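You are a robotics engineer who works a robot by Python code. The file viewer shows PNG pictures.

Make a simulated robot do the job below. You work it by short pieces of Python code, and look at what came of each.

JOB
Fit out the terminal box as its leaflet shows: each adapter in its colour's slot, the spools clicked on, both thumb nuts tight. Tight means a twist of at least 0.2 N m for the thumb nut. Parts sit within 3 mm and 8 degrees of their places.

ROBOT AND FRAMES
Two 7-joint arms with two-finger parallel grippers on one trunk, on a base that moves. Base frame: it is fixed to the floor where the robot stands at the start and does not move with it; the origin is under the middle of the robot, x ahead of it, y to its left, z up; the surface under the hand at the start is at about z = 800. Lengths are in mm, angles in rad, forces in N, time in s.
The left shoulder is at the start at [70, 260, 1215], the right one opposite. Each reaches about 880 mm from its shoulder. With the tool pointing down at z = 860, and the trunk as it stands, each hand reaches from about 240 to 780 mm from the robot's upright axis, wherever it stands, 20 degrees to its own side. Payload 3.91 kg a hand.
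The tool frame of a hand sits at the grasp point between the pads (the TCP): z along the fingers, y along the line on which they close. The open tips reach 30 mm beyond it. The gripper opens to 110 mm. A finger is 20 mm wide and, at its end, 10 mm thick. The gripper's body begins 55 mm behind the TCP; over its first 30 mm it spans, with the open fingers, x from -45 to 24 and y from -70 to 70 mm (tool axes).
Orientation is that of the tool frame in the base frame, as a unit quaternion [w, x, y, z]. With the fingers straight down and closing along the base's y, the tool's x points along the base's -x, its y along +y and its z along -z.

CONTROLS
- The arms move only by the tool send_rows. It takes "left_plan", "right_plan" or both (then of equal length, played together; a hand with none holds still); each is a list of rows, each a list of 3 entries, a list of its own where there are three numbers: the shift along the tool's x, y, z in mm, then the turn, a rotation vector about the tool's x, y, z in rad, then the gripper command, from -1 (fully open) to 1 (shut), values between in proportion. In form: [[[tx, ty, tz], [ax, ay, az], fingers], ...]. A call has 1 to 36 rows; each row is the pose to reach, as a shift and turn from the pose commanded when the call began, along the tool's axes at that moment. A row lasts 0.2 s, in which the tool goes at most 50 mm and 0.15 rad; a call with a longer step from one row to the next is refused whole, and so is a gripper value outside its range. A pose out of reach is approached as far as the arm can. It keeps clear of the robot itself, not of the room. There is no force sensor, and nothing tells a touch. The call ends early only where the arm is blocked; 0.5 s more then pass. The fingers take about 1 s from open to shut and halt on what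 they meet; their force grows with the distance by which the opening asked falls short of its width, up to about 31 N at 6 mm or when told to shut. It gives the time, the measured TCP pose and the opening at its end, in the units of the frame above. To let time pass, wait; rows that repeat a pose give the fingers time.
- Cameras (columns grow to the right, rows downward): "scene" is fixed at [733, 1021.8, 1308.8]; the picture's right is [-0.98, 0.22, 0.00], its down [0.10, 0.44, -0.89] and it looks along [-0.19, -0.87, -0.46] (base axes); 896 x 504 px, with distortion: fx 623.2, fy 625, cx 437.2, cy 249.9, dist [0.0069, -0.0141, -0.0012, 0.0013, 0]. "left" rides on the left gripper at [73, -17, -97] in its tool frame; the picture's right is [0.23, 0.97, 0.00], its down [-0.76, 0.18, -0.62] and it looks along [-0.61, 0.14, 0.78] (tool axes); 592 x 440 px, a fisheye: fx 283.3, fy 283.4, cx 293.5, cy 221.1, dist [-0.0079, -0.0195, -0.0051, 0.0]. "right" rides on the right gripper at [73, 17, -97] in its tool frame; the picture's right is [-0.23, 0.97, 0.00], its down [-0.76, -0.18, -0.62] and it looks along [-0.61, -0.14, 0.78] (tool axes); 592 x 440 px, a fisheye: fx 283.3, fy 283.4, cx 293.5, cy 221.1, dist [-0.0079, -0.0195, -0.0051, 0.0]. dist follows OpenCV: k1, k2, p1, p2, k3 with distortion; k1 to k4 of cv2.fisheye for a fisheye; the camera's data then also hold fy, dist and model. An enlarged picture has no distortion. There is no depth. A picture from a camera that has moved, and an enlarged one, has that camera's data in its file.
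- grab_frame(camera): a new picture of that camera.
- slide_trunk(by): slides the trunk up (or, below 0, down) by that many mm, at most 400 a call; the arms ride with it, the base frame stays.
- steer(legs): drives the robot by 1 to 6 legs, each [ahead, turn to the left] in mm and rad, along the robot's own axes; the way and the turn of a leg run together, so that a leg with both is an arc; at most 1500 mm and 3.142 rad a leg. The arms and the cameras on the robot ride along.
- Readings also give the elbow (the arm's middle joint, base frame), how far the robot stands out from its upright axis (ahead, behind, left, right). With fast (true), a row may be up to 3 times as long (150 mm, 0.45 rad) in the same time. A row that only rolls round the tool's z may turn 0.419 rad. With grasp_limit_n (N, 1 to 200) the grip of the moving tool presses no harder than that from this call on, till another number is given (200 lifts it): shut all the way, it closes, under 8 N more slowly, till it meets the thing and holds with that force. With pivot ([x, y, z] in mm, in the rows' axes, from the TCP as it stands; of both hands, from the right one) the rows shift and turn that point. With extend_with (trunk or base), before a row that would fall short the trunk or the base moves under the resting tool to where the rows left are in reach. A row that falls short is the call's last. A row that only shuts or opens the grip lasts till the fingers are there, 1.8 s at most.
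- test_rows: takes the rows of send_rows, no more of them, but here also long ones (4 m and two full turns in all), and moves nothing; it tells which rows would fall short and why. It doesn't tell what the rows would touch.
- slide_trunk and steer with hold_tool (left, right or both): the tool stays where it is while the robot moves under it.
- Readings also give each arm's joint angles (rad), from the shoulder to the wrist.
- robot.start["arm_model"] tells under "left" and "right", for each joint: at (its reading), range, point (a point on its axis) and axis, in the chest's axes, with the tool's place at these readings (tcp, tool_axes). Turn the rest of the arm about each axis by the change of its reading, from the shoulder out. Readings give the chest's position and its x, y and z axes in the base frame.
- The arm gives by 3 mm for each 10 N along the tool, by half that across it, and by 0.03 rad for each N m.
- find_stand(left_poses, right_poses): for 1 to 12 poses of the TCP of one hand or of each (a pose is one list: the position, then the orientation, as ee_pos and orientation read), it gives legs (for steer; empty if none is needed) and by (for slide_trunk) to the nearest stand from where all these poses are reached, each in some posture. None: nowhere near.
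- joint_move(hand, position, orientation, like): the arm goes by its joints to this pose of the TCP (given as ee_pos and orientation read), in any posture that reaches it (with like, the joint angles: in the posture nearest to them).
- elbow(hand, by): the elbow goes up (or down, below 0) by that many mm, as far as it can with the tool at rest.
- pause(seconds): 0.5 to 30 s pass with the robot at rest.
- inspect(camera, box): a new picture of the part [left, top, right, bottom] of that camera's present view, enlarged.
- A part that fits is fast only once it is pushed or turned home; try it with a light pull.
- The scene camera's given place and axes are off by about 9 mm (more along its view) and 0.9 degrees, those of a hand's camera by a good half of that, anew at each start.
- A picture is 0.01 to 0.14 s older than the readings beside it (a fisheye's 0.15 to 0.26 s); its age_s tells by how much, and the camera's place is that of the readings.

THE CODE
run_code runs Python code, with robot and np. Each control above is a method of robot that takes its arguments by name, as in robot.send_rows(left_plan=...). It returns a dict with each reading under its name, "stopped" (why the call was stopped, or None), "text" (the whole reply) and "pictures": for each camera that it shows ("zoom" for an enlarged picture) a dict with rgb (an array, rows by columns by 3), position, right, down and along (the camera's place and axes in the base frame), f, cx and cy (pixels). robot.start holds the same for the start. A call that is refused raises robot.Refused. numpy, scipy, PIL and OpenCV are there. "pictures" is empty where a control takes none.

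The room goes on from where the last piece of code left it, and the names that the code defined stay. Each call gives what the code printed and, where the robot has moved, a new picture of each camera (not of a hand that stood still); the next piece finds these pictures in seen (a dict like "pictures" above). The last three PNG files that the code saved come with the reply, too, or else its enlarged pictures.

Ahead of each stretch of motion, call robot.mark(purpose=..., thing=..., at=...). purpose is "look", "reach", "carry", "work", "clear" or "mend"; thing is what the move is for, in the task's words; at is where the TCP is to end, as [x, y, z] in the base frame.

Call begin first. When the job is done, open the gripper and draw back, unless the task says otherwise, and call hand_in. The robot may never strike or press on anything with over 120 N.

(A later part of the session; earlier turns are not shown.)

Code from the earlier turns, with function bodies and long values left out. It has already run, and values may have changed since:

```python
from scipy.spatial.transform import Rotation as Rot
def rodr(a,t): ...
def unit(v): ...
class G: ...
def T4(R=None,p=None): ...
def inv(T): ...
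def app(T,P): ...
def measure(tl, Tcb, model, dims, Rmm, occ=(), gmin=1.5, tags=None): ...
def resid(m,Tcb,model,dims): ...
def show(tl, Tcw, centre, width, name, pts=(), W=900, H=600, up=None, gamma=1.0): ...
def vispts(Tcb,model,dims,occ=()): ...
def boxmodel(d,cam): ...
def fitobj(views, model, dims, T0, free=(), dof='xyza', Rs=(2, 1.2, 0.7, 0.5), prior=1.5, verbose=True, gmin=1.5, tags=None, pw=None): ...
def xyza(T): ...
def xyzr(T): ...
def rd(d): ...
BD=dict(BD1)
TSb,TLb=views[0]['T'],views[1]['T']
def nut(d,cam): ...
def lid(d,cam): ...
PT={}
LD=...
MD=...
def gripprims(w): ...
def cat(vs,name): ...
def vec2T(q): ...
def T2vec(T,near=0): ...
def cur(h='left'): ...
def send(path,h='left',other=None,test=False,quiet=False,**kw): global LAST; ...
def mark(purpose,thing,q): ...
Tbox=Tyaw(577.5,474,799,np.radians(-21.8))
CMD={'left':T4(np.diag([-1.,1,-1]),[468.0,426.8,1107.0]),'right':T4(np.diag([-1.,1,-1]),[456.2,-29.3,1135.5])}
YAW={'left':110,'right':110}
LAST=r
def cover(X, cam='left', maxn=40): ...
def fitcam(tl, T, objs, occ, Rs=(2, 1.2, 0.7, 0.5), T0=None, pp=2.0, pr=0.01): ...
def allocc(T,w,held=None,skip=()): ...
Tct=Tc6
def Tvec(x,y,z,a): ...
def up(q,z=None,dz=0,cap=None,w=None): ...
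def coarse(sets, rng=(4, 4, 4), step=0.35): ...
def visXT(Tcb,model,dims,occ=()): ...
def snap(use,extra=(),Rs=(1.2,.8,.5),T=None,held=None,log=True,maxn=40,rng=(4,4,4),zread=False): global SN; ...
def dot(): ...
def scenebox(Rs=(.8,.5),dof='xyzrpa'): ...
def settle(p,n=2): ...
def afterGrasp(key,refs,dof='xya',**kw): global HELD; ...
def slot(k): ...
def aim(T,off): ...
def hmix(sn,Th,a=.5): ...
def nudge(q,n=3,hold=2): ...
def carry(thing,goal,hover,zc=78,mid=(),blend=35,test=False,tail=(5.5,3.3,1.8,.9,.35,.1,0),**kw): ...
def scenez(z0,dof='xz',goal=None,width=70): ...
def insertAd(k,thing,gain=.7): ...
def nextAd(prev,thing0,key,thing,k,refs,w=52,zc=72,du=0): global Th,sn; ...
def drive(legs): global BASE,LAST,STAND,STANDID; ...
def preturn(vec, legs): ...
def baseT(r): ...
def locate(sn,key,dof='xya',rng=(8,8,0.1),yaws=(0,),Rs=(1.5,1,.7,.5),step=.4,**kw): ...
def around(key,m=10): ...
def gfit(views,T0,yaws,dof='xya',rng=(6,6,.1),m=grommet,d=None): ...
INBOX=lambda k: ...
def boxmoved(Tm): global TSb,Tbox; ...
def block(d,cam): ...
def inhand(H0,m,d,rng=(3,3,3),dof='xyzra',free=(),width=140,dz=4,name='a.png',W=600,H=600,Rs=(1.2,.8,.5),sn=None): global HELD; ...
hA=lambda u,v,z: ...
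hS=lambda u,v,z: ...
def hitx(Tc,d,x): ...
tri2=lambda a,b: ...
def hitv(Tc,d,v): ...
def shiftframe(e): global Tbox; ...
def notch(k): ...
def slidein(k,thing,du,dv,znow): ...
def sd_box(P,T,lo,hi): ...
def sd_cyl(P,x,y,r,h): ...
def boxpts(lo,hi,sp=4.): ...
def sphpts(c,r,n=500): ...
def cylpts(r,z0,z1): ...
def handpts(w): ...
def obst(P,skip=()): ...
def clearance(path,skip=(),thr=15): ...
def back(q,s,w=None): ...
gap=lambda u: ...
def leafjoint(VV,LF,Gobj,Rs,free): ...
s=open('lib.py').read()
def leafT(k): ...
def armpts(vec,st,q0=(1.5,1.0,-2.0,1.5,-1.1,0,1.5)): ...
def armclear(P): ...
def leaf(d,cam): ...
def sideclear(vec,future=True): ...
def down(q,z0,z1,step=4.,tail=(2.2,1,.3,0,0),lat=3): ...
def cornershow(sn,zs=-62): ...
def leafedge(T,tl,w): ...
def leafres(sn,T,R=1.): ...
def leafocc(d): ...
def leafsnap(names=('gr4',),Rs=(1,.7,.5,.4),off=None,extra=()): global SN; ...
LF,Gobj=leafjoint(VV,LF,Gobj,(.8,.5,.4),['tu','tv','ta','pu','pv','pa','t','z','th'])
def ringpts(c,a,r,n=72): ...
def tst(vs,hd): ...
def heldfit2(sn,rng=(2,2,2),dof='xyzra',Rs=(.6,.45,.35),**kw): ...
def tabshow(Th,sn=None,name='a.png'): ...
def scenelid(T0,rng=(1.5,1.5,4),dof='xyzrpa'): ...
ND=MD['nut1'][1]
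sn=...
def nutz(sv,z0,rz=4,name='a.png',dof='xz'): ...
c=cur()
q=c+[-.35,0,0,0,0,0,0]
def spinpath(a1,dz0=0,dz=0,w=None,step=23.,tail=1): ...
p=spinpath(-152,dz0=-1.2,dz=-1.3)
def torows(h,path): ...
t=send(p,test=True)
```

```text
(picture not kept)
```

```python
def rewind(a1,w=33,dz=0):
    c=cur();p=spinpath(a1,dz0=dz,w=w);e=p[-1].copy();e[6]=0
    return np.r_[[up(c,w=w)],p,[e]]
p=rewind(177,dz=.3);r=send(p);T=nutz(122,48.5);dot()
```

```text
t 321.2 stop None | read [  0.66 121.8   50.69 176.88   0.03  -0.16] w 23.8 | read-cmd [ 2.31  1.9  -0.31 -0.12  0.03 -0.16] | q [ 1.51  1.45 -1.84  1.38 -1.25  0.05  2.88] chest z 1233.8
nut [ -0.26 122.    48.69] n [92] of [106] med 0.075 inl 0.80 | cmd nut z 48.60
at 321 s; pictures: scene, left, a.png, z.png
```

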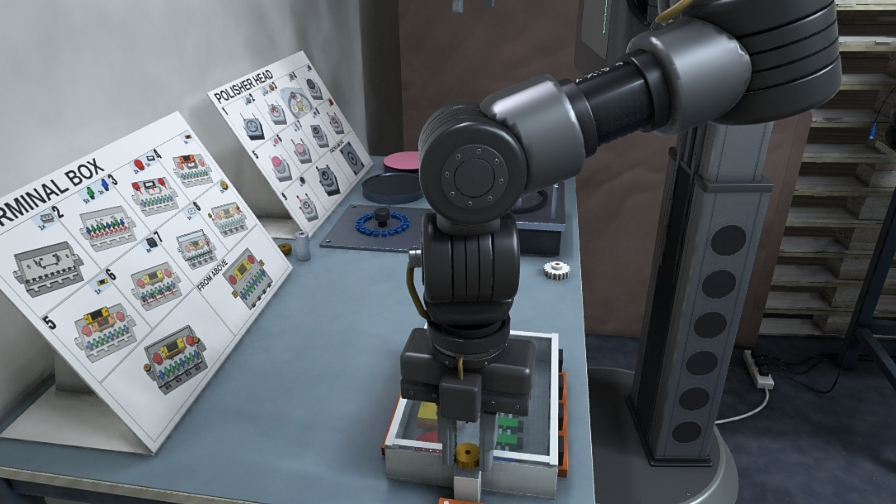

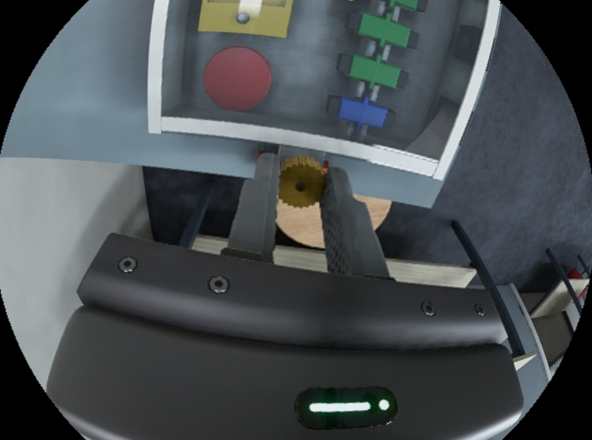

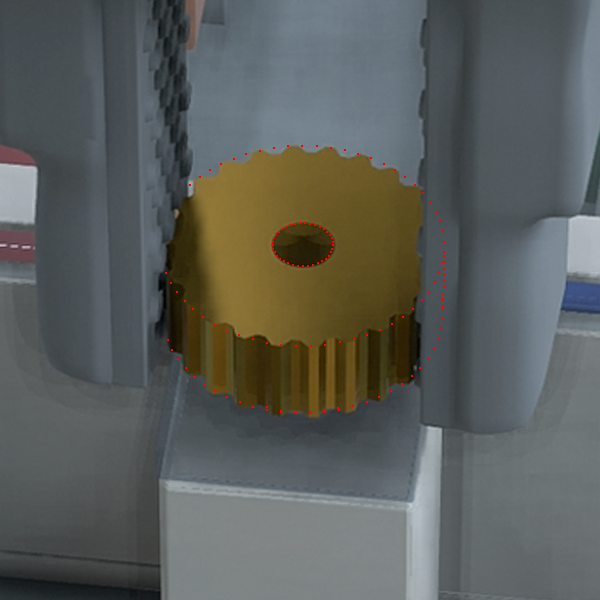

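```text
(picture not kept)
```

```python
print(cur())
p=spinpath(-154,dz0=-.5,dz=-1.5);p=np.r_[[cur()],p];mark('work','thumb nut',p[-1]);r=send(p);T=nutz(122,47);dot()
```

```text
[ -1.65 119.9   51.   177.     0.     0.     0.  ]
t 325.8 stop None | read [   0.38  121.77   49.39 -154.59   -0.57   -0.06] w 22.4 | read-cmd [ 2.03  1.87  0.39 -0.59 -0.57 -0.06] | q [ 1.71  1.44 -2.1   1.39 -1.19  0.08 -2.88] chest z 1235.0
nut [ -0.21 122.    47.94] n [101] of [112] med 0.087 inl 0.83 | cmd nut z 46.60
at 326 s; pictures: scene, left, a.png, z.png
```

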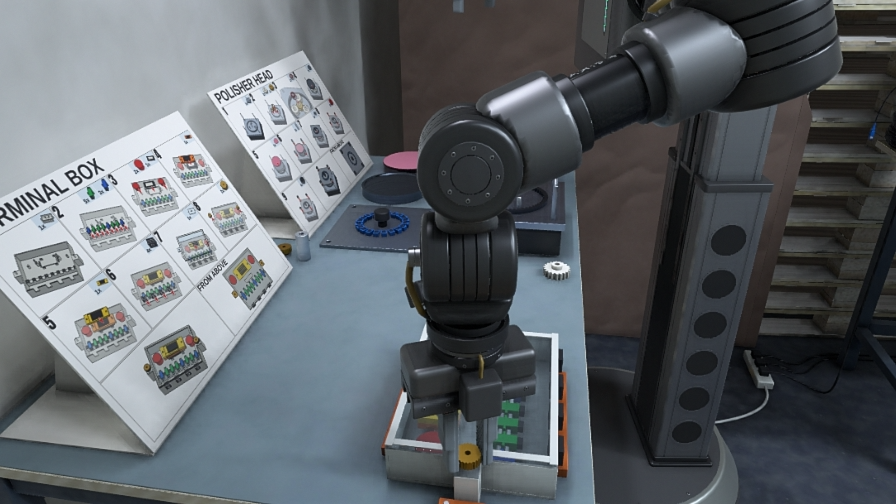

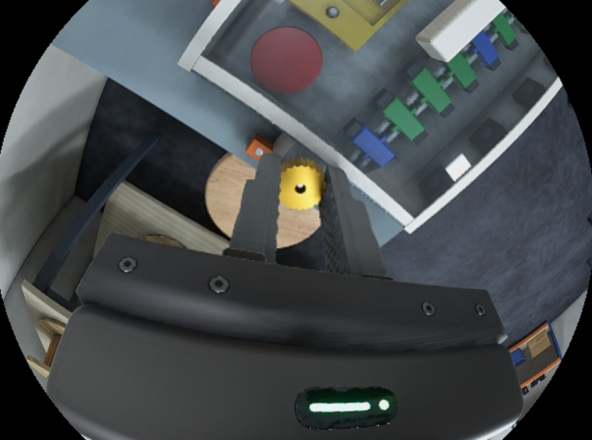

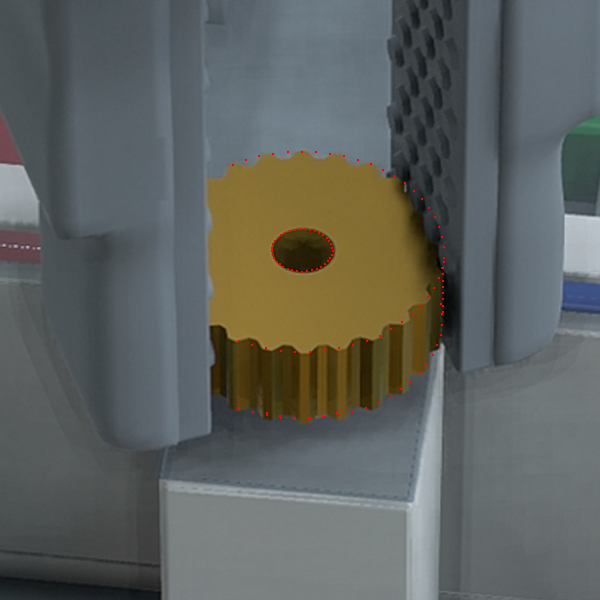

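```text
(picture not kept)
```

```python
def cycle(sv,znut,a_hi,a_lo,ztip=2.9):
    c=cur();mark('work','thumb nut',c);r=send(rewind(a_hi,dz=znut+ztip-c[2]),quiet=True)
    if r['stopped']: return None
    r=send(spinpath(a_lo,dz0=-.2,dz=-.75));return nutz(sv,znut-.7,rz=1.5)
T=cycle(122,47.94,178,-155)
if T is not None and 47<T[2,3]<47.4: T=cycle(122,T[2,3],178,-155)
dot()
```

```text
t 335.7 stop None | read [   0.39  121.79   50.89 -155.24   -0.41   -0.23] w 23.5 | read-cmd [ 2.04  1.89  1.   -0.24 -0.41 -0.23] | q [ 1.6   1.45 -1.96  1.39 -1.22  0.06 -2.9 ] chest z 1235.1
nut [ -0.26 122.    47.46] n [104] of [115] med 0.115 inl 0.75 | cmd nut z 47.49
at 336 s; pictures: scene, a.png, z.png
```

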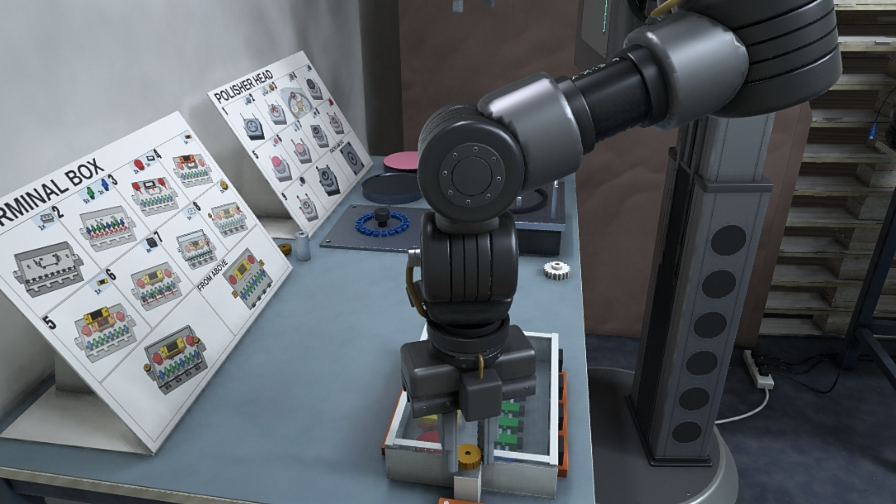

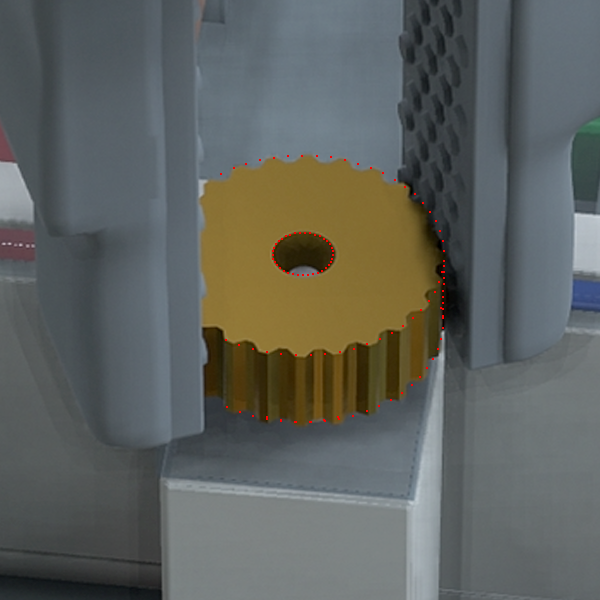

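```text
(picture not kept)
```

```python
def nutT(d,cam):
    g=G('nutT',cam,.45);R,r0,h=d['Rt'],d['Rv'],d['h'];P=[]
    for i in range(24):
        a=np.radians(15*i)
        for da,rr in ((-d['wt'],R),(d['wt'],R),(7.5-d['wv'],r0),(7.5+d['wv'],r0)): P.append((rr*np.cos(a+np.radians(da)),rr*np.sin(a+np.radians(da)),h))
    P=np.array(P);N=len(P)
    for i in range(N):
        a,b=P[i],P[(i+1)%N];m=(a+b)/2;g.line(m-(b-a)*.05,m+(b-a)*.05)
    g.sp=.4;g.circle(0,0,h,d['hr']);return g
NT=dict(Rt=13.,Rv=12.1,h=ND['h'],hr=2.75,wt=1.6,wv=1.6)
def nutfit(views,T0,dof='xyza',free=()):
    best=None
    for a in (0,3.75,7.5,11.25):
        T,d=fitobj(views,nutT,NT,T0@Tvec(0,0,0,a),dof=dof,Rs=(.5,.35,.25),gmin=1.,verbose=False,free=free)
        if best is None or fitobj.med<best[0]: best=(fitobj.med,T,d,fitobj.info)
    return best[1:]
def nutviews(sv,z0):
    global sn
    H=inv(inv(Tbox)@CMD['left'])@Tvec(0,sv,z0,0);sn=snap(['box','in_lid'],held=(H,nut,ND),rng=(3,3,3),log=False)
    vh=dict(tl=sn['tl'],T=sn['T'],occ=[(Tct,gripprims(sn['w']+1.5))])
    oc=[(TSb@inv(sn['T'])@Tct,gripprims(sn['w']+1.5))];return [vh,dict(tl=cover(vispts(TSb@Tvec(0,sv,z0,0),nut,ND),'scene'),T=TSb,occ=oc)]
Tm=scenebox(dof='xya')[0];boxmoved(Tm)
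vs=nutviews(122,47.4)
T,d,info=nutfit(vs,Tvec(0,122,47.4,0),free=('Rt','Rv','hr','wt','wv'));print(xyza(T),rd(d),info);NT=d
cat([show(v['tl'],v['T'],T[:3,3]+[0,0,12],34,None,[vispts(v['T']@T,nutT,NT,v['occ'])],650,650,gamma=.8) for v in vs],'a.png');dot()
```

```text
n [275] of [392] med 0.062 inl 0.95
box moved by [-0.29 -0.4   0.    0.    0.   -0.01]
snap 19 tiles sc 0.90 n 526/1306 med 0.071 inl 0.90 | seen [  -0.3   122.61   50.48 -155.33   -0.11    0.09] | seen-cmd [ 1.09  2.31  0.59 -0.35 -0.11  0.09]
[ -0.06 122.41  47.43   5.79] {'Rt': 12.95, 'Rv': 12.09, 'h': 13.53, 'hr': 2.84, 'wt': 1.67, 'wv': 1.62} n [201, 187] of [201, 187] med 0.019 inl 1.00
at 336 s; pictures: a.png, z.png
```

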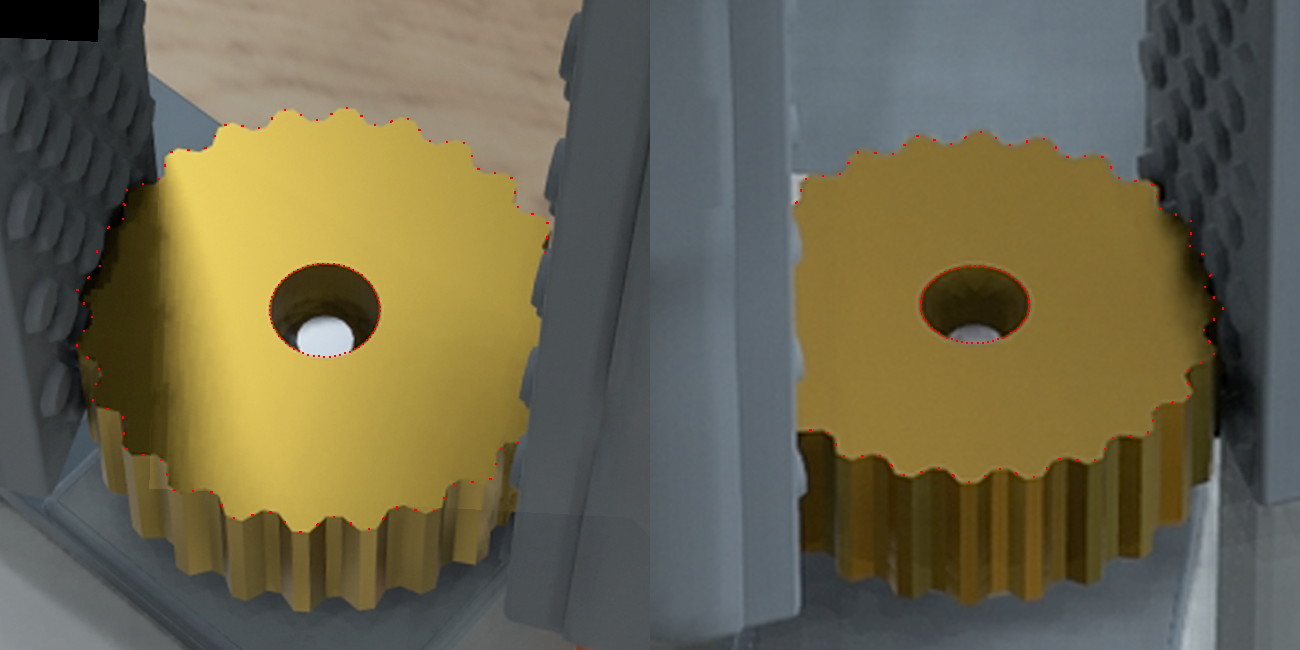

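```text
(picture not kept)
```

```python
def nutstate(sv,z0,name='a.png'):
    Tm,_=scenebox(dof='xya');boxmoved(Tm)
    vs=nutviews(sv,z0);X=Tvec(0,sv,z0,0)
    T0,_=fitobj(vs,nut,ND,X,dof='xyz',Rs=(1,.7,.5),gmin=.8,verbose=False)
    T,d,info=nutfit(vs,T0);print('NUT',T[:3,3],'tooth phase %.2f'%(xyza(T)[3]%15),'rel. to hand %.2f'%((xyza(T)[3]-sn['vec'][3])%15),info,'| tips-nut %.2f'%(sn['vec'][2]-T[2,3]))
    if name: cat([show(v['tl'],v['T'],T[:3,3]+[0,0,6],50,None,[vispts(v['T']@T,nutT,NT,v['occ'])],600,600,gamma=.8) for v in vs],name)
    return T
def cycle(sv,znut,a_hi,a_lo,ztip=2.6):
    c=cur();mark('work','thumb nut',c);r=send(rewind(a_hi,dz=znut+ztip-c[2]),quiet=True)
    if r['stopped']: return None
    r=send(settle(spinpath(a_lo,dz0=-.2,dz=-.75),1));return nutstate(sv,znut-.7)
T=cycle(122,47.3,178,-155)
if T is not None and 46.3<T[2,3]<46.9: T=cycle(122,T[2,3],178,-155)
dot()
```

```text
t 344.5 stop None | read [   1.76  121.48   48.49 -155.47   -0.08    0.08] w 22.7 | read-cmd [ 3.15  1.18 -0.46 -0.47 -0.08  0.08] | q [ 1.49  1.45 -1.83  1.38 -1.23  0.05 -2.92] chest z 1235.7
n [236] of [300] med 0.058 inl 0.84
box moved by [0.58 0.39 0.   0.   0.   0.41]
snap 19 tiles sc 0.20 n 315/1286 med 0.109 inl 0.72 | seen [   1.44  120.87   47.41 -154.29    0.03   -0.57] | seen-cmd [ 2.55  0.95 -1.54  1.12  0.03 -0.57]
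NUT [  0.01 121.75  46.03] tooth phase 14.28 rel. to hand 3.57 n [46, 89] of [185, 177] med 0.014 inl 0.97 | tips-nut 1.38
at 345 s; pictures: scene, a.png, z.png
```

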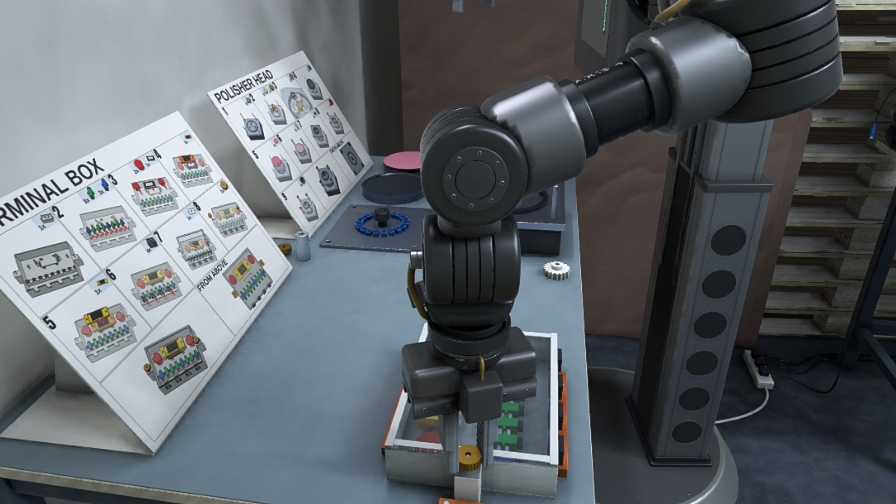

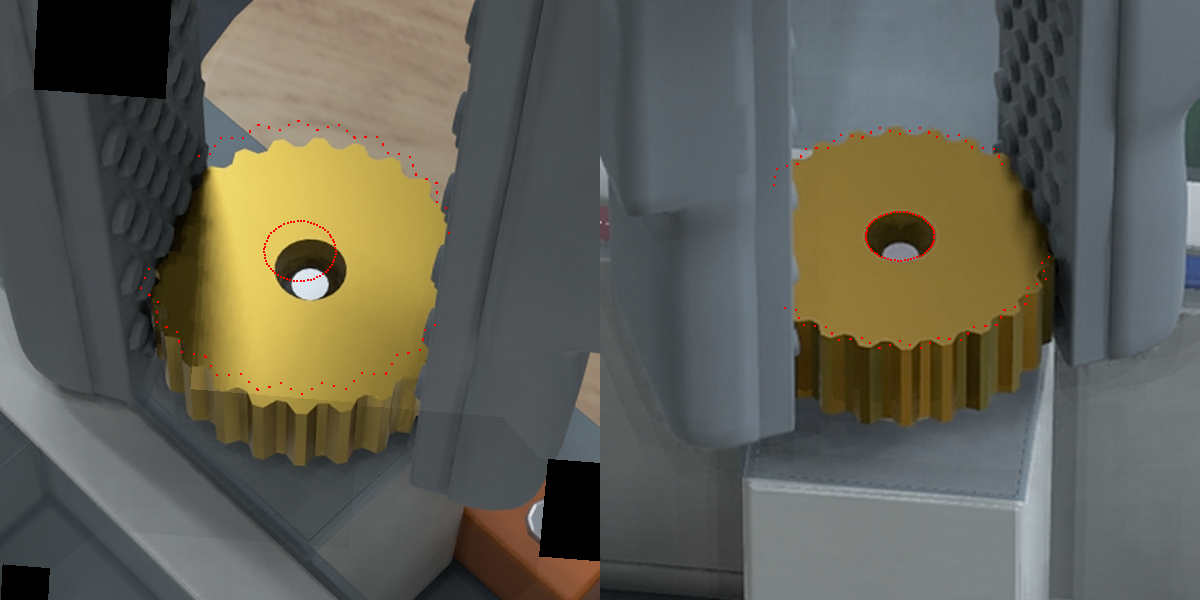

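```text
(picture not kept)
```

```python
def boxfit(yaws=(-1.5,-1,-.5,0,.5,1,1.5),dof='xya',name=None):
    Tt=inv(Tbox)@CMD['left'];oc=[(TSb@Tt,gripprims(LAST['left_width']+1.5)+[('b',np.array([-45,-56,-240.]),np.array([45,56,-55.]))])]
    best=None;tl=None
    for a in yaws:
        T0=Tvec(0,0,0,a);Xb,Tb=visXT(TSb@T0,boxout,BD,oc);Xl,Tl=visXT(TSb@T0@PT['in_lid'],lid,LD,oc)
        if tl is None: tl=cover(np.r_[Xb,Xl],'scene')
        sh=coarse([(tl,np.r_[Xb,Xl],np.r_[Tb,Tl],TSb[:3,:3])],(3,3,.1),.25)
        if best is None or coarse.score>best[0]: best=(coarse.score,T4(p=sh)@T0)
    v=[dict(tl=tl,T=TSb,occ=oc)]
    T,_=fitobj(v,boxout,BD,best[1],dof=dof,Rs=(1,.7,.5),gmin=1.,verbose=False);i1=fitobj.info
    TL,_=fitobj(v,lid,LD,best[1]@PT['in_lid'],dof=dof,Rs=(1,.7,.5),gmin=1.,verbose=False)
    print('sc %.2f box'%best[0],xyzr(T),i1,'| lid',xyzr(TL),fitobj.info)
    if name: show(tl,TSb,[0,20,25],270,name,[vispts(TSb@T,boxout,BD,oc),vispts(TSb@TL,lid,LD,oc)],1400,1200,gamma=.85)
    return T,TL
def boxout(d,cam):
    g=G('boxout',cam,3.);a,b,H=d['a'],d['b'],d['H']
    g.box(-a,a,-b,b,0,H,'v')
    g.line((-a,b,H),(a,b,H));g.line((-a,b,0),(-30,b,0));g.line((30,b,0),(a,b,0))
    for s_ in (-1,1): g.box(-d['eu'],d['eu'],s_*b,s_*d['ev'],0,H,'tv')
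    return g
T,TL=boxfit(dof='xyzrpa',name='a.png');dot()
```

```text
sc 1.58 box [ 0.06  0.37 -0.78  0.63  0.05  0.05] n [158] of [176] med 0.042 inl 1.00 | lid [ 0.16 -0.09 39.45  1.33 -0.02 -0.02] n [167] of [194] med 0.032 inl 0.95
at 345 s; pictures: a.png, z.png
```

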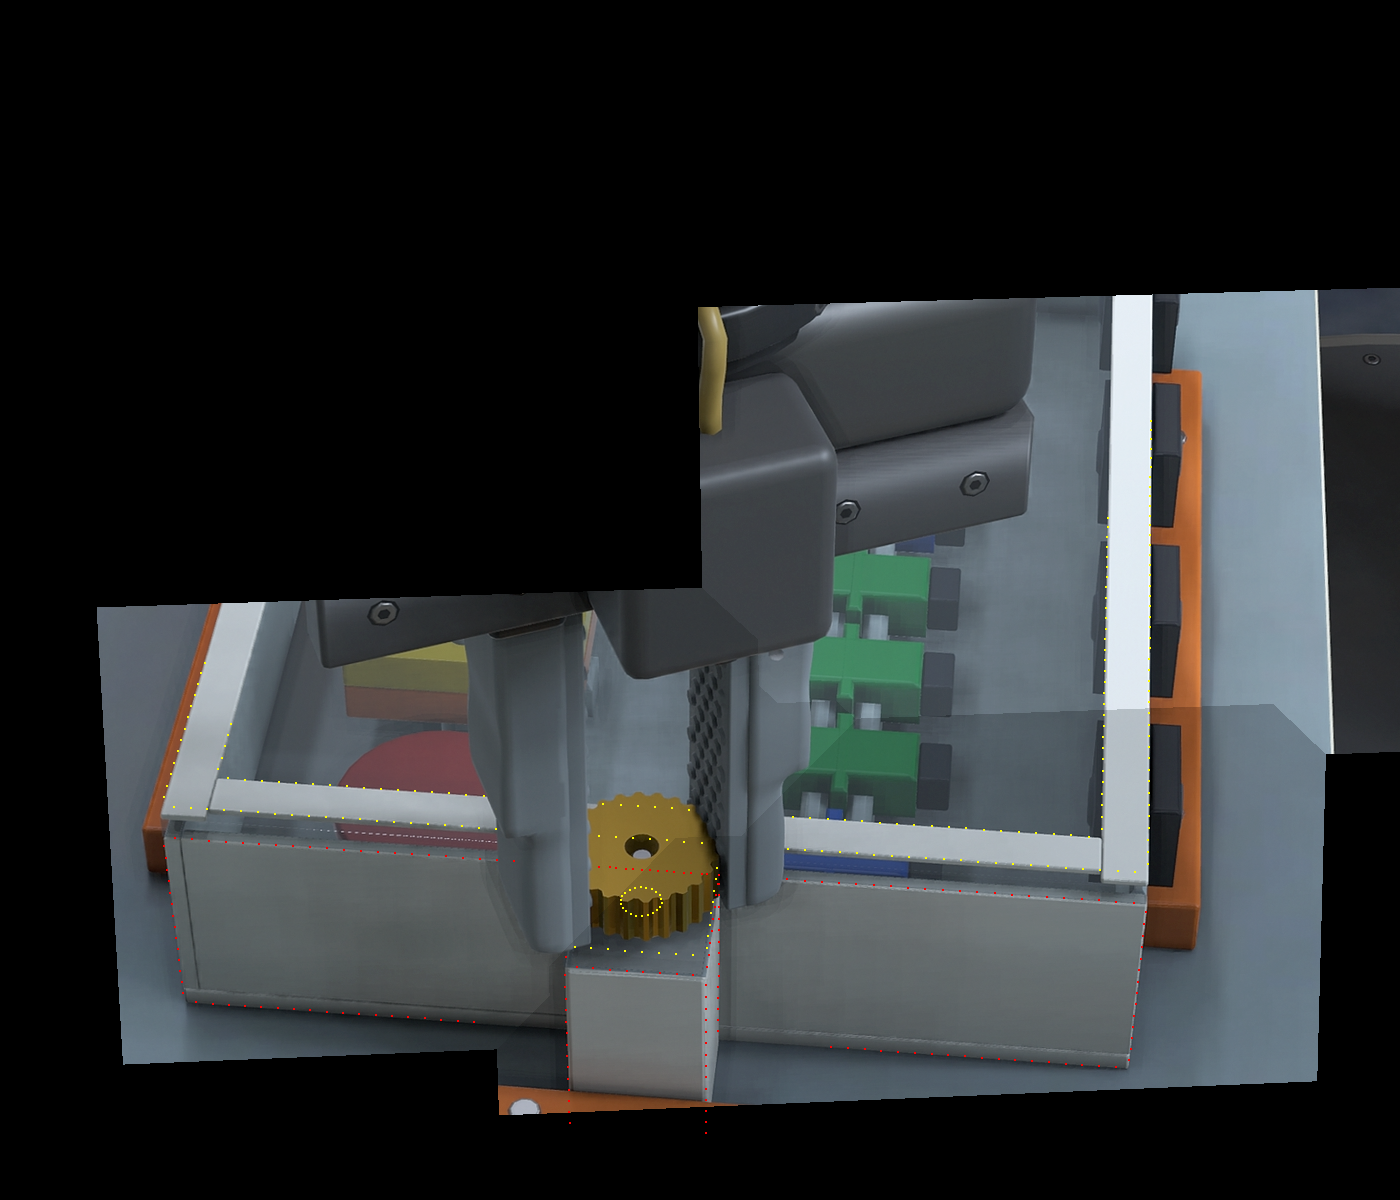

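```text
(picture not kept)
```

```python
def boxfit(yaws=(-1.5,-1,-.5,0,.5,1,1.5),dof='xya',name=None):
    Tt=inv(Tbox)@CMD['left'];oc=[(TSb@Tt,gripprims(LAST['left_width']+1.5)+[('c',0,0,50,-240.,-100.)])]
    best=None;tl=None
    for a in yaws:
        T0=Tvec(0,0,0,a);Xb,Tb=visXT(TSb@T0,boxout,BD,oc);Xl,Tl=visXT(TSb@T0@PT['in_lid'],lid,LD,oc)
        if tl is None: tl=cover(np.r_[Xb,vispts(TSb@PT['in_lid'],lid,LD)],'scene')
        sh=coarse([(tl,np.r_[Xb,Xl],np.r_[Tb,Tl],TSb[:3,:3])],(3,3,.1),.25)
        if best is None or coarse.score>best[0]: best=(coarse.score,T4(p=sh)@T0)
    v=[dict(tl=tl,T=TSb,occ=oc)];boxfit.tl=tl
    T,_=fitobj(v,boxout,BD,best[1],dof=dof,Rs=(1,.7,.5),gmin=1.,verbose=False);i1=fitobj.info
    TL,_=fitobj(v,lid,LD,best[1]@PT['in_lid'],dof=dof,Rs=(1,.7,.5),gmin=1.,verbose=False)
    print('sc %.2f box'%best[0],xyzr(T),i1,'| lid',xyzr(TL),fitobj.info)
    if name: show(tl,TSb,[0,0,35],270,name,[vispts(TSb@T,boxout,BD,oc),vispts(TSb@TL,lid,LD)],1400,1200,gamma=.85)
    return T,TL
T,TL=boxfit(dof='xya',name='a.png');dot()
```

```text
sc 1.58 box [ 0.22 -0.1   0.    0.    0.    0.11] n [158] of [176] med 0.051 inl 0.84 | lid [ 0.22 -0.67 41.4   0.    0.    0.01] n [169] of [198] med 0.049 inl 0.90
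at 345 s; pictures: a.png, z.png
```

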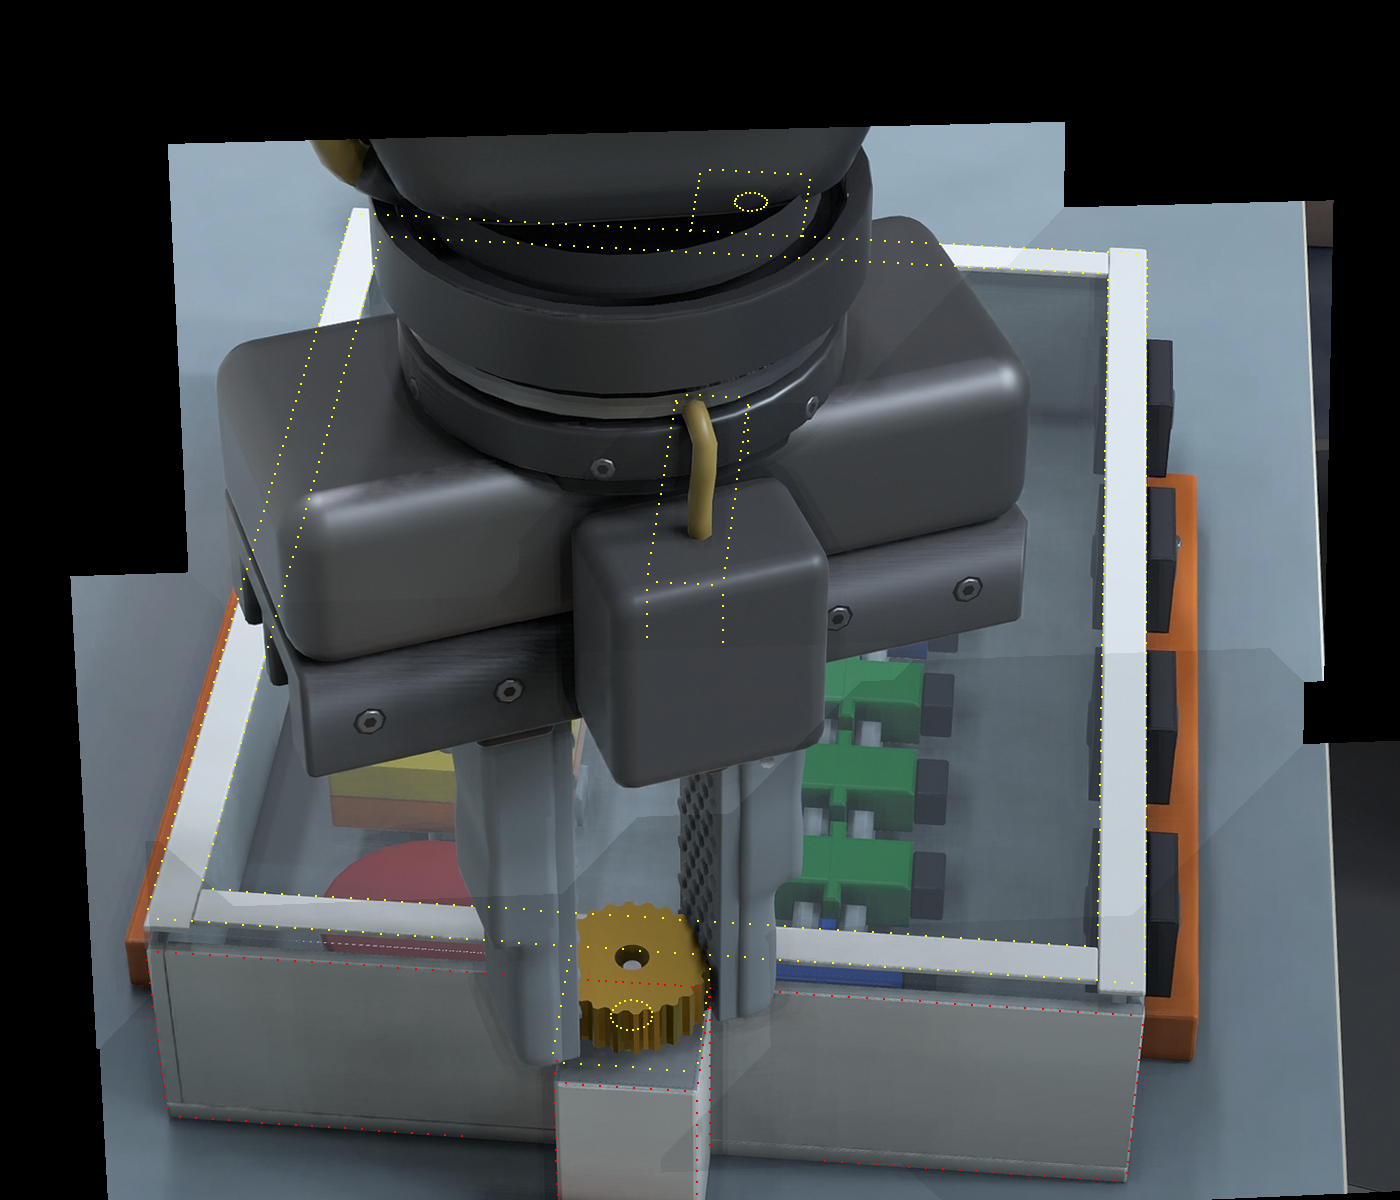

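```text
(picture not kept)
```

```python
boxmoved(T)
def snapy(held,yaws=(-1,-.5,0,.5,1,1.5,2,2.5)):
    global SN
    w=LAST['left_width']+1.5;objs=[(np.eye(4),boxmodel,BD),(PT['in_lid'],lid,LD)];best=None;tl=None
    for a in yaws:
        T0=Tct@inv(vec2T(cur()+[1,1.5,0,a,0,0,0]));oc=allocc(T0,w,held,skip=('in_lid',));XT=[visXT(T0@To,m,d,oc) for To,m,d in objs];X=np.concatenate([x[0] for x in XT])
        if tl is None: tl=cover(np.r_[X,vispts(Tct@held[0],held[1],held[2])])
        sh=coarse([(tl,X,np.concatenate([x[1] for x in XT]),T0[:3,:3])],(2.5,2.5,2.5),.4)
        if best is None or coarse.score>best[0]: best=(coarse.score,T0@T4(p=sh))
    T=fitcam(tl,best[1],objs,lambda T:allocc(T,w,held,skip=('in_lid',)),(1.2,.8,.5))
    SN=dict(tl=tl,T=T,w=w-1.5,vec=T2vec(inv(T)@Tct,YAW['left']),occ=allocc(T,w,held));print('snap sc %.2f'%best[0],fitcam.info,'seen',SN['vec'],'seen-cmd',SN['vec']-cur()[:6]);return SN
def nutviews(sv,z0):
    global sn
    H=inv(inv(Tbox)@CMD['left'])@Tvec(0,sv,z0,0);sn=snapy((H,nut,ND))
    vh=dict(tl=sn['tl'],T=sn['T'],occ=[(Tct,gripprims(sn['w']+1.5))])
    oc=[(TSb@inv(sn['T'])@Tct,gripprims(sn['w']+1.5))];return [vh,dict(tl=cover(vispts(TSb@Tvec(0,sv,z0,0),nut,ND),'scene'),T=TSb,occ=oc)]
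def nutstate(sv,z0,name='a.png',box=True):
    if box: Tm,TL=boxfit();boxmoved(Tm);PT['in_lid']=inv(Tm)@TL
    vs=nutviews(sv,z0);X=Tvec(0,sv,z0,0);out=[]
    for v in vs:
        T0,_=fitobj([v],nut,ND,X,dof='xy',Rs=(1.2,.8,.5),gmin=.8,verbose=False);T,d,info=nutfit([v],T0,dof='xya');out.append(T)
    # rays -> point
    A=np.zeros((3,3));b=np.zeros(3)
    for v,T in zip(vs,out):
        c=inv(v['T'])[:3,3];e=unit(app(T,[0,0,ND['h']])-c);M=np.eye(3)-np.outer(e,e);A+=M;b+=M@c
    P=np.linalg.solve(A,b)-[0,0,ND['h']]
    c=inv(TSb)[:3,3];e=app(out[1],[0,0,ND['h']])-c;zs=(c+e*(sv-c[1])/e[1])[2]-ND['h']
    print('NUT',P,'scene-only z %.2f'%zs,'tooth phase scene %.2f'%(xyza(out[1])[3]%15),'| hand %.2f rel. to hand %.2f'%(xyza(out[0])[3]%15,(xyza(out[0])[3]-sn['vec'][3])%15),'| tips-nut %.2f'%(sn['vec'][2]-P[2]))
    if name: cat([show(v['tl'],v['T'],T[:3,3]+[0,0,6],50,None,[vispts(v['T']@T,nutT,NT,v['occ'])],600,600,gamma=.8) for v,T in zip(vs,out)],name)
    return T4(p=P)
T=nutstate(122,46.5);dot()
```

```text
sc 1.58 box [0. 0. 0. 0. 0. 0.] n [157] of [176] med 0.049 inl 0.84 | lid [-0.01 -0.57 41.4   0.    0.   -0.1 ] n [170] of [198] med 0.053 inl 0.91
snap sc 0.85 n 527/1295 med 0.047 inl 0.94 seen [   0.37  121.27   48.88 -153.35    0.12    0.39] seen-cmd [ 1.48  1.25 -0.07  2.17  0.12  0.39]
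NUT [ -0.01 122.02  46.19] scene-only z 46.16 tooth phase scene 8.75 | hand 11.32 rel. to hand 14.66 | tips-nut 2.69
at 345 s; pictures: a.png, z.png
```

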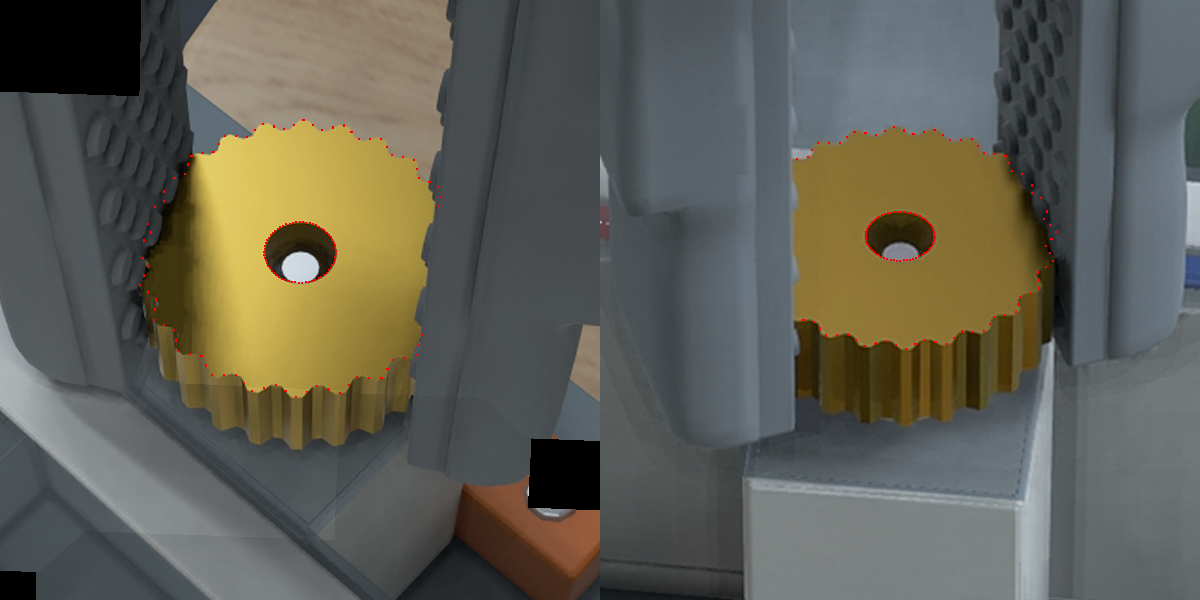

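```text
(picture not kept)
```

```python
T=cycle(122,46.18,177,-156,ztip=3.0);dot()
```

```text
t 353.7 stop None | read [   0.6   120.81   47.19 -156.23   -0.25   -0.07] w 23.2 | read-cmd [ 1.71  0.8  -1.04 -0.23 -0.25 -0.07] | q [ 1.47  1.45 -1.81  1.38 -1.23  0.05 -2.93] chest z 1237.6
sc 1.67 box [-0.88 -1.33  0.    0.    0.   -0.59] n [157] of [175] med 0.054 inl 0.96 | lid [-0.77 -1.98 41.4   0.    0.   -0.61] n [171] of [197] med 0.056 inl 0.98
snap sc 0.92 n 539/1304 med 0.047 inl 0.91 seen [  -0.72  123.4    48.06 -155.94   -0.11    0.05] seen-cmd [ 0.76  2.05 -0.17 -0.53 -0.11  0.05]
NUT [ -0.04 121.93  45.89] scene-only z 45.94 tooth phase scene 3.54 | hand 3.35 rel. to hand 9.29 | tips-nut 2.18
at 354 s; pictures: scene, a.png, z.png
```

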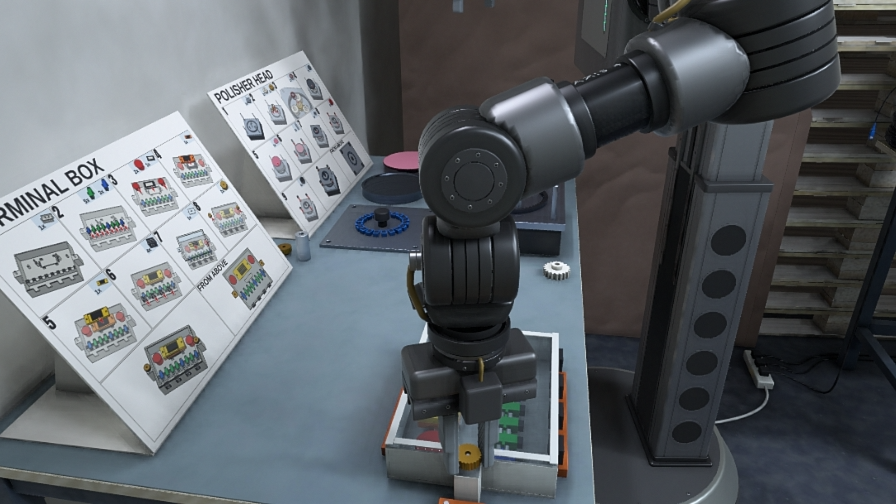

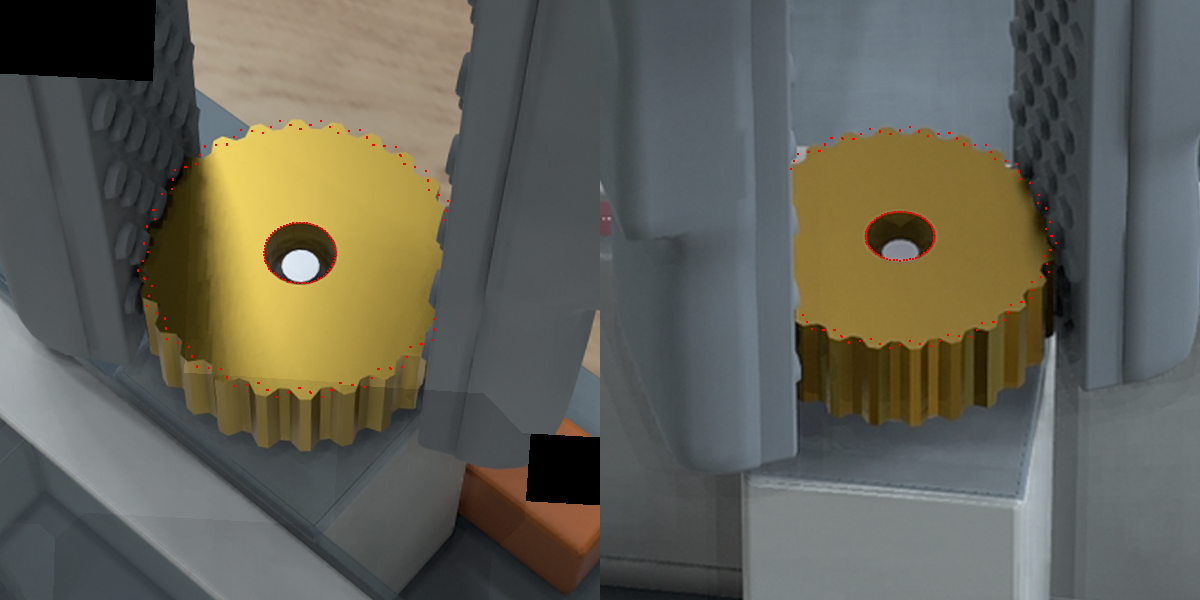

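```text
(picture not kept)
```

```python
print('grasp_limit' in s)
def nutfit(views,T0,dof='xyza',free=()):
    best=None
    for a in np.arange(0,15,2.5):
        T,d=fitobj(views,nutT,NT,T0@Tvec(0,0,0,a),dof=dof,Rs=(.5,.35,.25),gmin=1.,verbose=False,free=free)
        sc=0
        for v in views:
            m=measure(v['tl'],v['T']@T,nutT,d,.3,v.get('occ',()),1.);sc+=(np.abs(resid(m,v['T']@T,nutT,d))<.07).sum()
        if best is None or sc>best[0]: best=(sc,T,d,fitobj.info+' good %d'%sc)
    return best[1:]
T=nutstate(122,45.9,box=False);dot()
```

```text
False
snap sc 0.92 n 538/1304 med 0.047 inl 0.91 seen [  -0.72  123.39   48.07 -155.94   -0.12    0.05] seen-cmd [ 0.76  2.05 -0.16 -0.53 -0.12  0.05]
NUT [ -0.02 121.93  45.86] scene-only z 45.92 tooth phase scene 12.64 | hand 12.53 rel. to hand 3.47 | tips-nut 2.21
at 354 s; pictures: a.png, z.png
```

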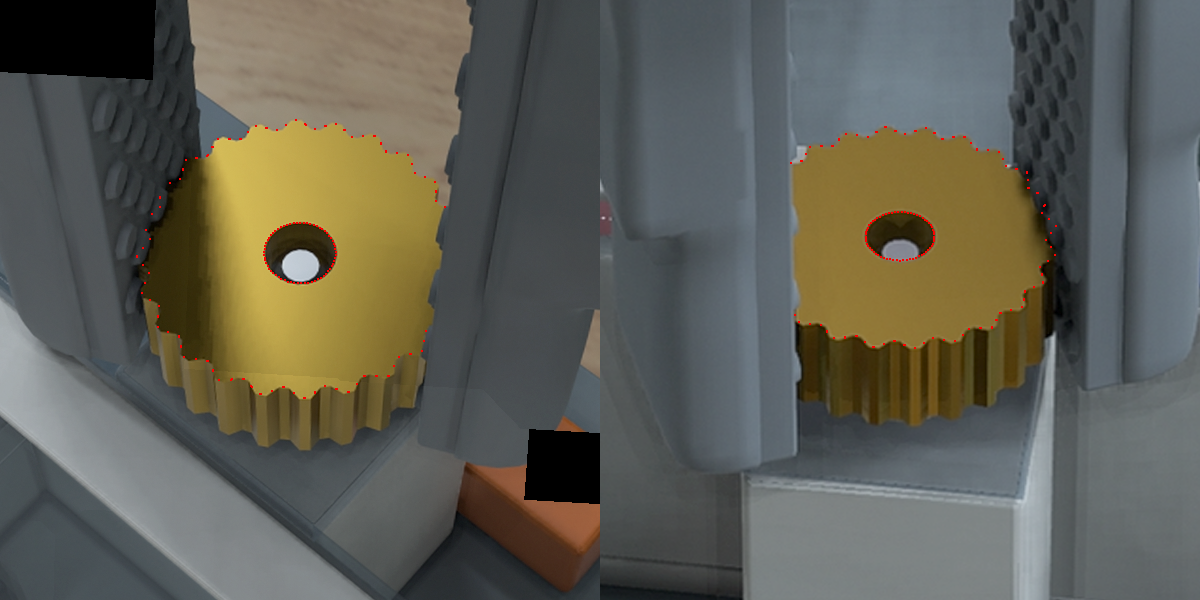

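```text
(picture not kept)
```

```python
c=cur();q=c+[.6,-1.3,.5,44,0,0,0];P=[up(c,w=33)]
for f in (.15,.5,.85,1): x=c+f*(q-c);x[6]=33;P.append(x)
P+=[up(q,w=0),up(q,w=0)]
mark('work','thumb nut',q);r=send(P,grasp_limit_n=200)
T=nutstate(122,45.9,name=None);y0=sn['vec'][3]-cur()[3]
c=cur();r=send([c+[0,0,0,-a,0,0,0] for a in (1.5,4,7,10,11)])
T=nutstate(122,45.9);dot()
```

```text
t 356.5 stop None | read [   0.32  121.88   48.39 -111.81   -0.38   -0.28] w 23.2 | read-cmd [ 1.21  1.84 -0.34 -0.4  -0.38 -0.28] | q [ 1.41  1.45 -1.74  1.37 -1.25  0.05 -2.17] chest z 1237.5
sc 2.12 box [0.14 0.19 0.   0.   0.   0.02] n [159] of [170] med 0.032 inl 0.97 | lid [ 0.25 -0.51 41.4   0.    0.    0.02] n [257] of [263] med 0.031 inl 0.99
snap sc 1.05 n 793/1166 med 0.063 inl 0.81 seen [  -0.54  121.93   48.31 -111.88   -0.06   -0.08] seen-cmd [ 0.45  2.07 -0.42 -0.45 -0.06 -0.08]
NUT [ -0.08 121.83  45.9 ] scene-only z 45.99 tooth phase scene 12.53 | hand 12.64 rel. to hand 4.51 | tips-nut 2.41
t 358.0 stop None | read [   0.71  122.05   48.49 -122.29   -0.31   -0.16] w 22.0 | read-cmd [ 1.7   2.19 -0.24  0.13 -0.31 -0.16] | q [ 1.41  1.45 -1.74  1.37 -1.25  0.04 -2.35] chest z 1237.1
sc 1.81 box [ 0.36 -0.04  0.    0.    0.   -0.32] n [159] of [174] med 0.033 inl 0.98 | lid [ 0.45 -0.75 41.4   0.    0.   -0.35] n [230] of [238] med 0.038 inl 0.98
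snap sc 1.00 n 640/1176 med 0.039 inl 0.87 seen [  -0.96  122.22   48.35 -121.77   -0.09   -0.  ] seen-cmd [ 1.06  2.33 -0.38  0.33 -0.09 -0.  ]
NUT [ -0.07 121.78  45.83] scene-only z 46.00 tooth phase scene 12.50 | hand 12.45 rel. to hand 14.22 | tips-nut 2.53
at 358 s; pictures: scene, left, a.png, z.png
```

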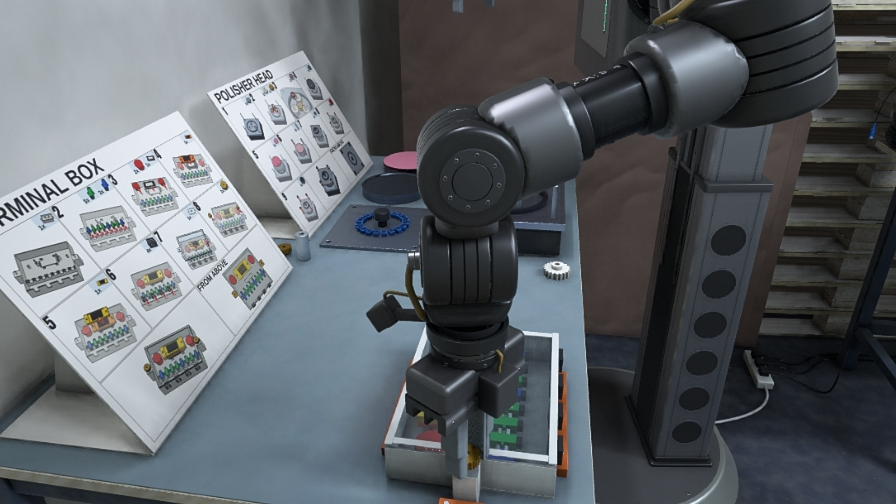

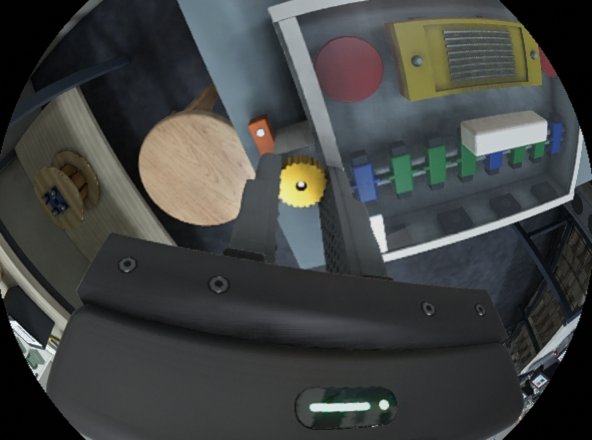

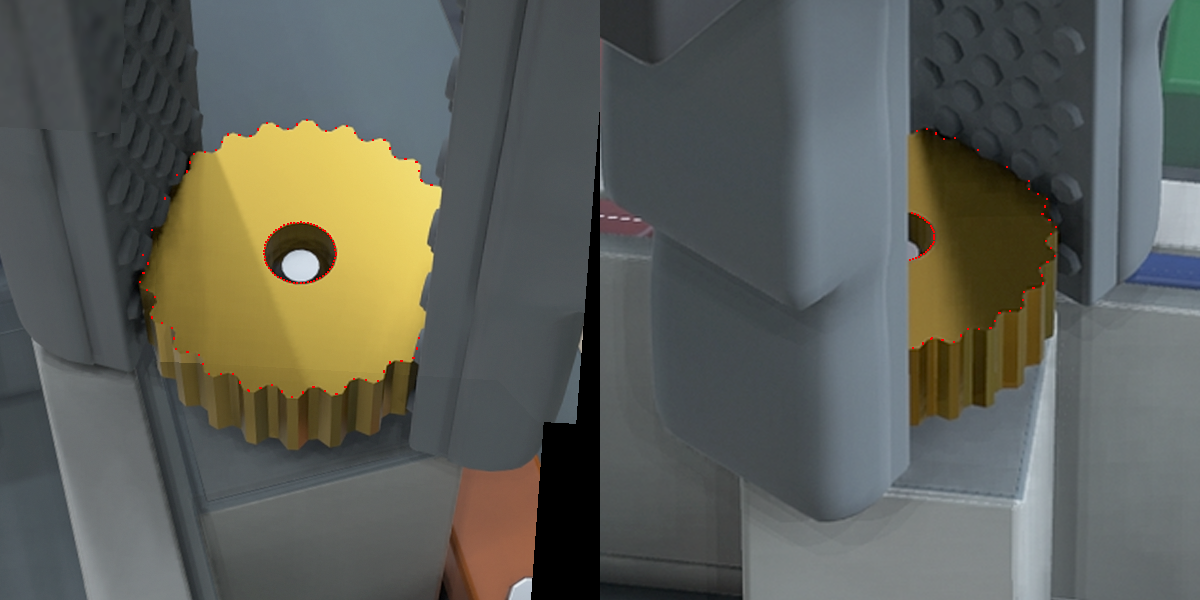

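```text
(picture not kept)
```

```python
PT['in_nutL']=Tvec(0,122,45.9,0);MD['in_nutL']=(nut,ND)
def DF(): return PT['spacer2']@inv(Gobj['spacer2'])
print(xyza(DF()),xyza(PT['nut2']),xyza(PT['spacer2']))
def leafT(k):
    u,v,a=LF[k+'u'],LF[k+'v'],LF[k+'a']/5;D=DF()
    return D@Tvec(u,v,2,a),D@Tvec(u,v,LF['z'],a)@T4(rodr([0,1,0],np.radians(30)))
b=xyza(PT['nut2'])
for ya in (10,20,25,30,35,40,45):
    print(ya,{k:v[0] for k,v in clearance([[b[0],b[1],z,ya,0,0,35] for z in (3,25,50,76)],thr=16,skip=('nut2','table')).items()})
```

```text
[-0.04  0.68  0.    0.52] [ 388.49 -351.85    0.      0.52] [ 346.81 -338.95    0.      0.52]
10 {('motor', 'leaf_p'): 13.9, ('fing', 'spacer2'): 0.6}
20 {('body', 'leaf_t'): 15.9, ('fing', 'spacer2'): 5.1}
25 {('body', 'leaf_t'): 12.2, ('fing', 'spacer2'): 7.8}
30 {('body', 'leaf_t'): 8.7, ('fing', 'spacer2'): 10.5}
35 {('body', 'leaf_t'): 5.7, ('fing', 'spacer2'): 13.0}
40 {('body', 'leaf_t'): 3.1, ('motor', 'leaf_p'): 15.8, ('fing', 'spacer2'): 15.2}
45 {('body', 'leaf_t'): 0.8, ('motor', 'leaf_p'): 14.5}
at 358 s; pictures: none, as the robot has not moved
```

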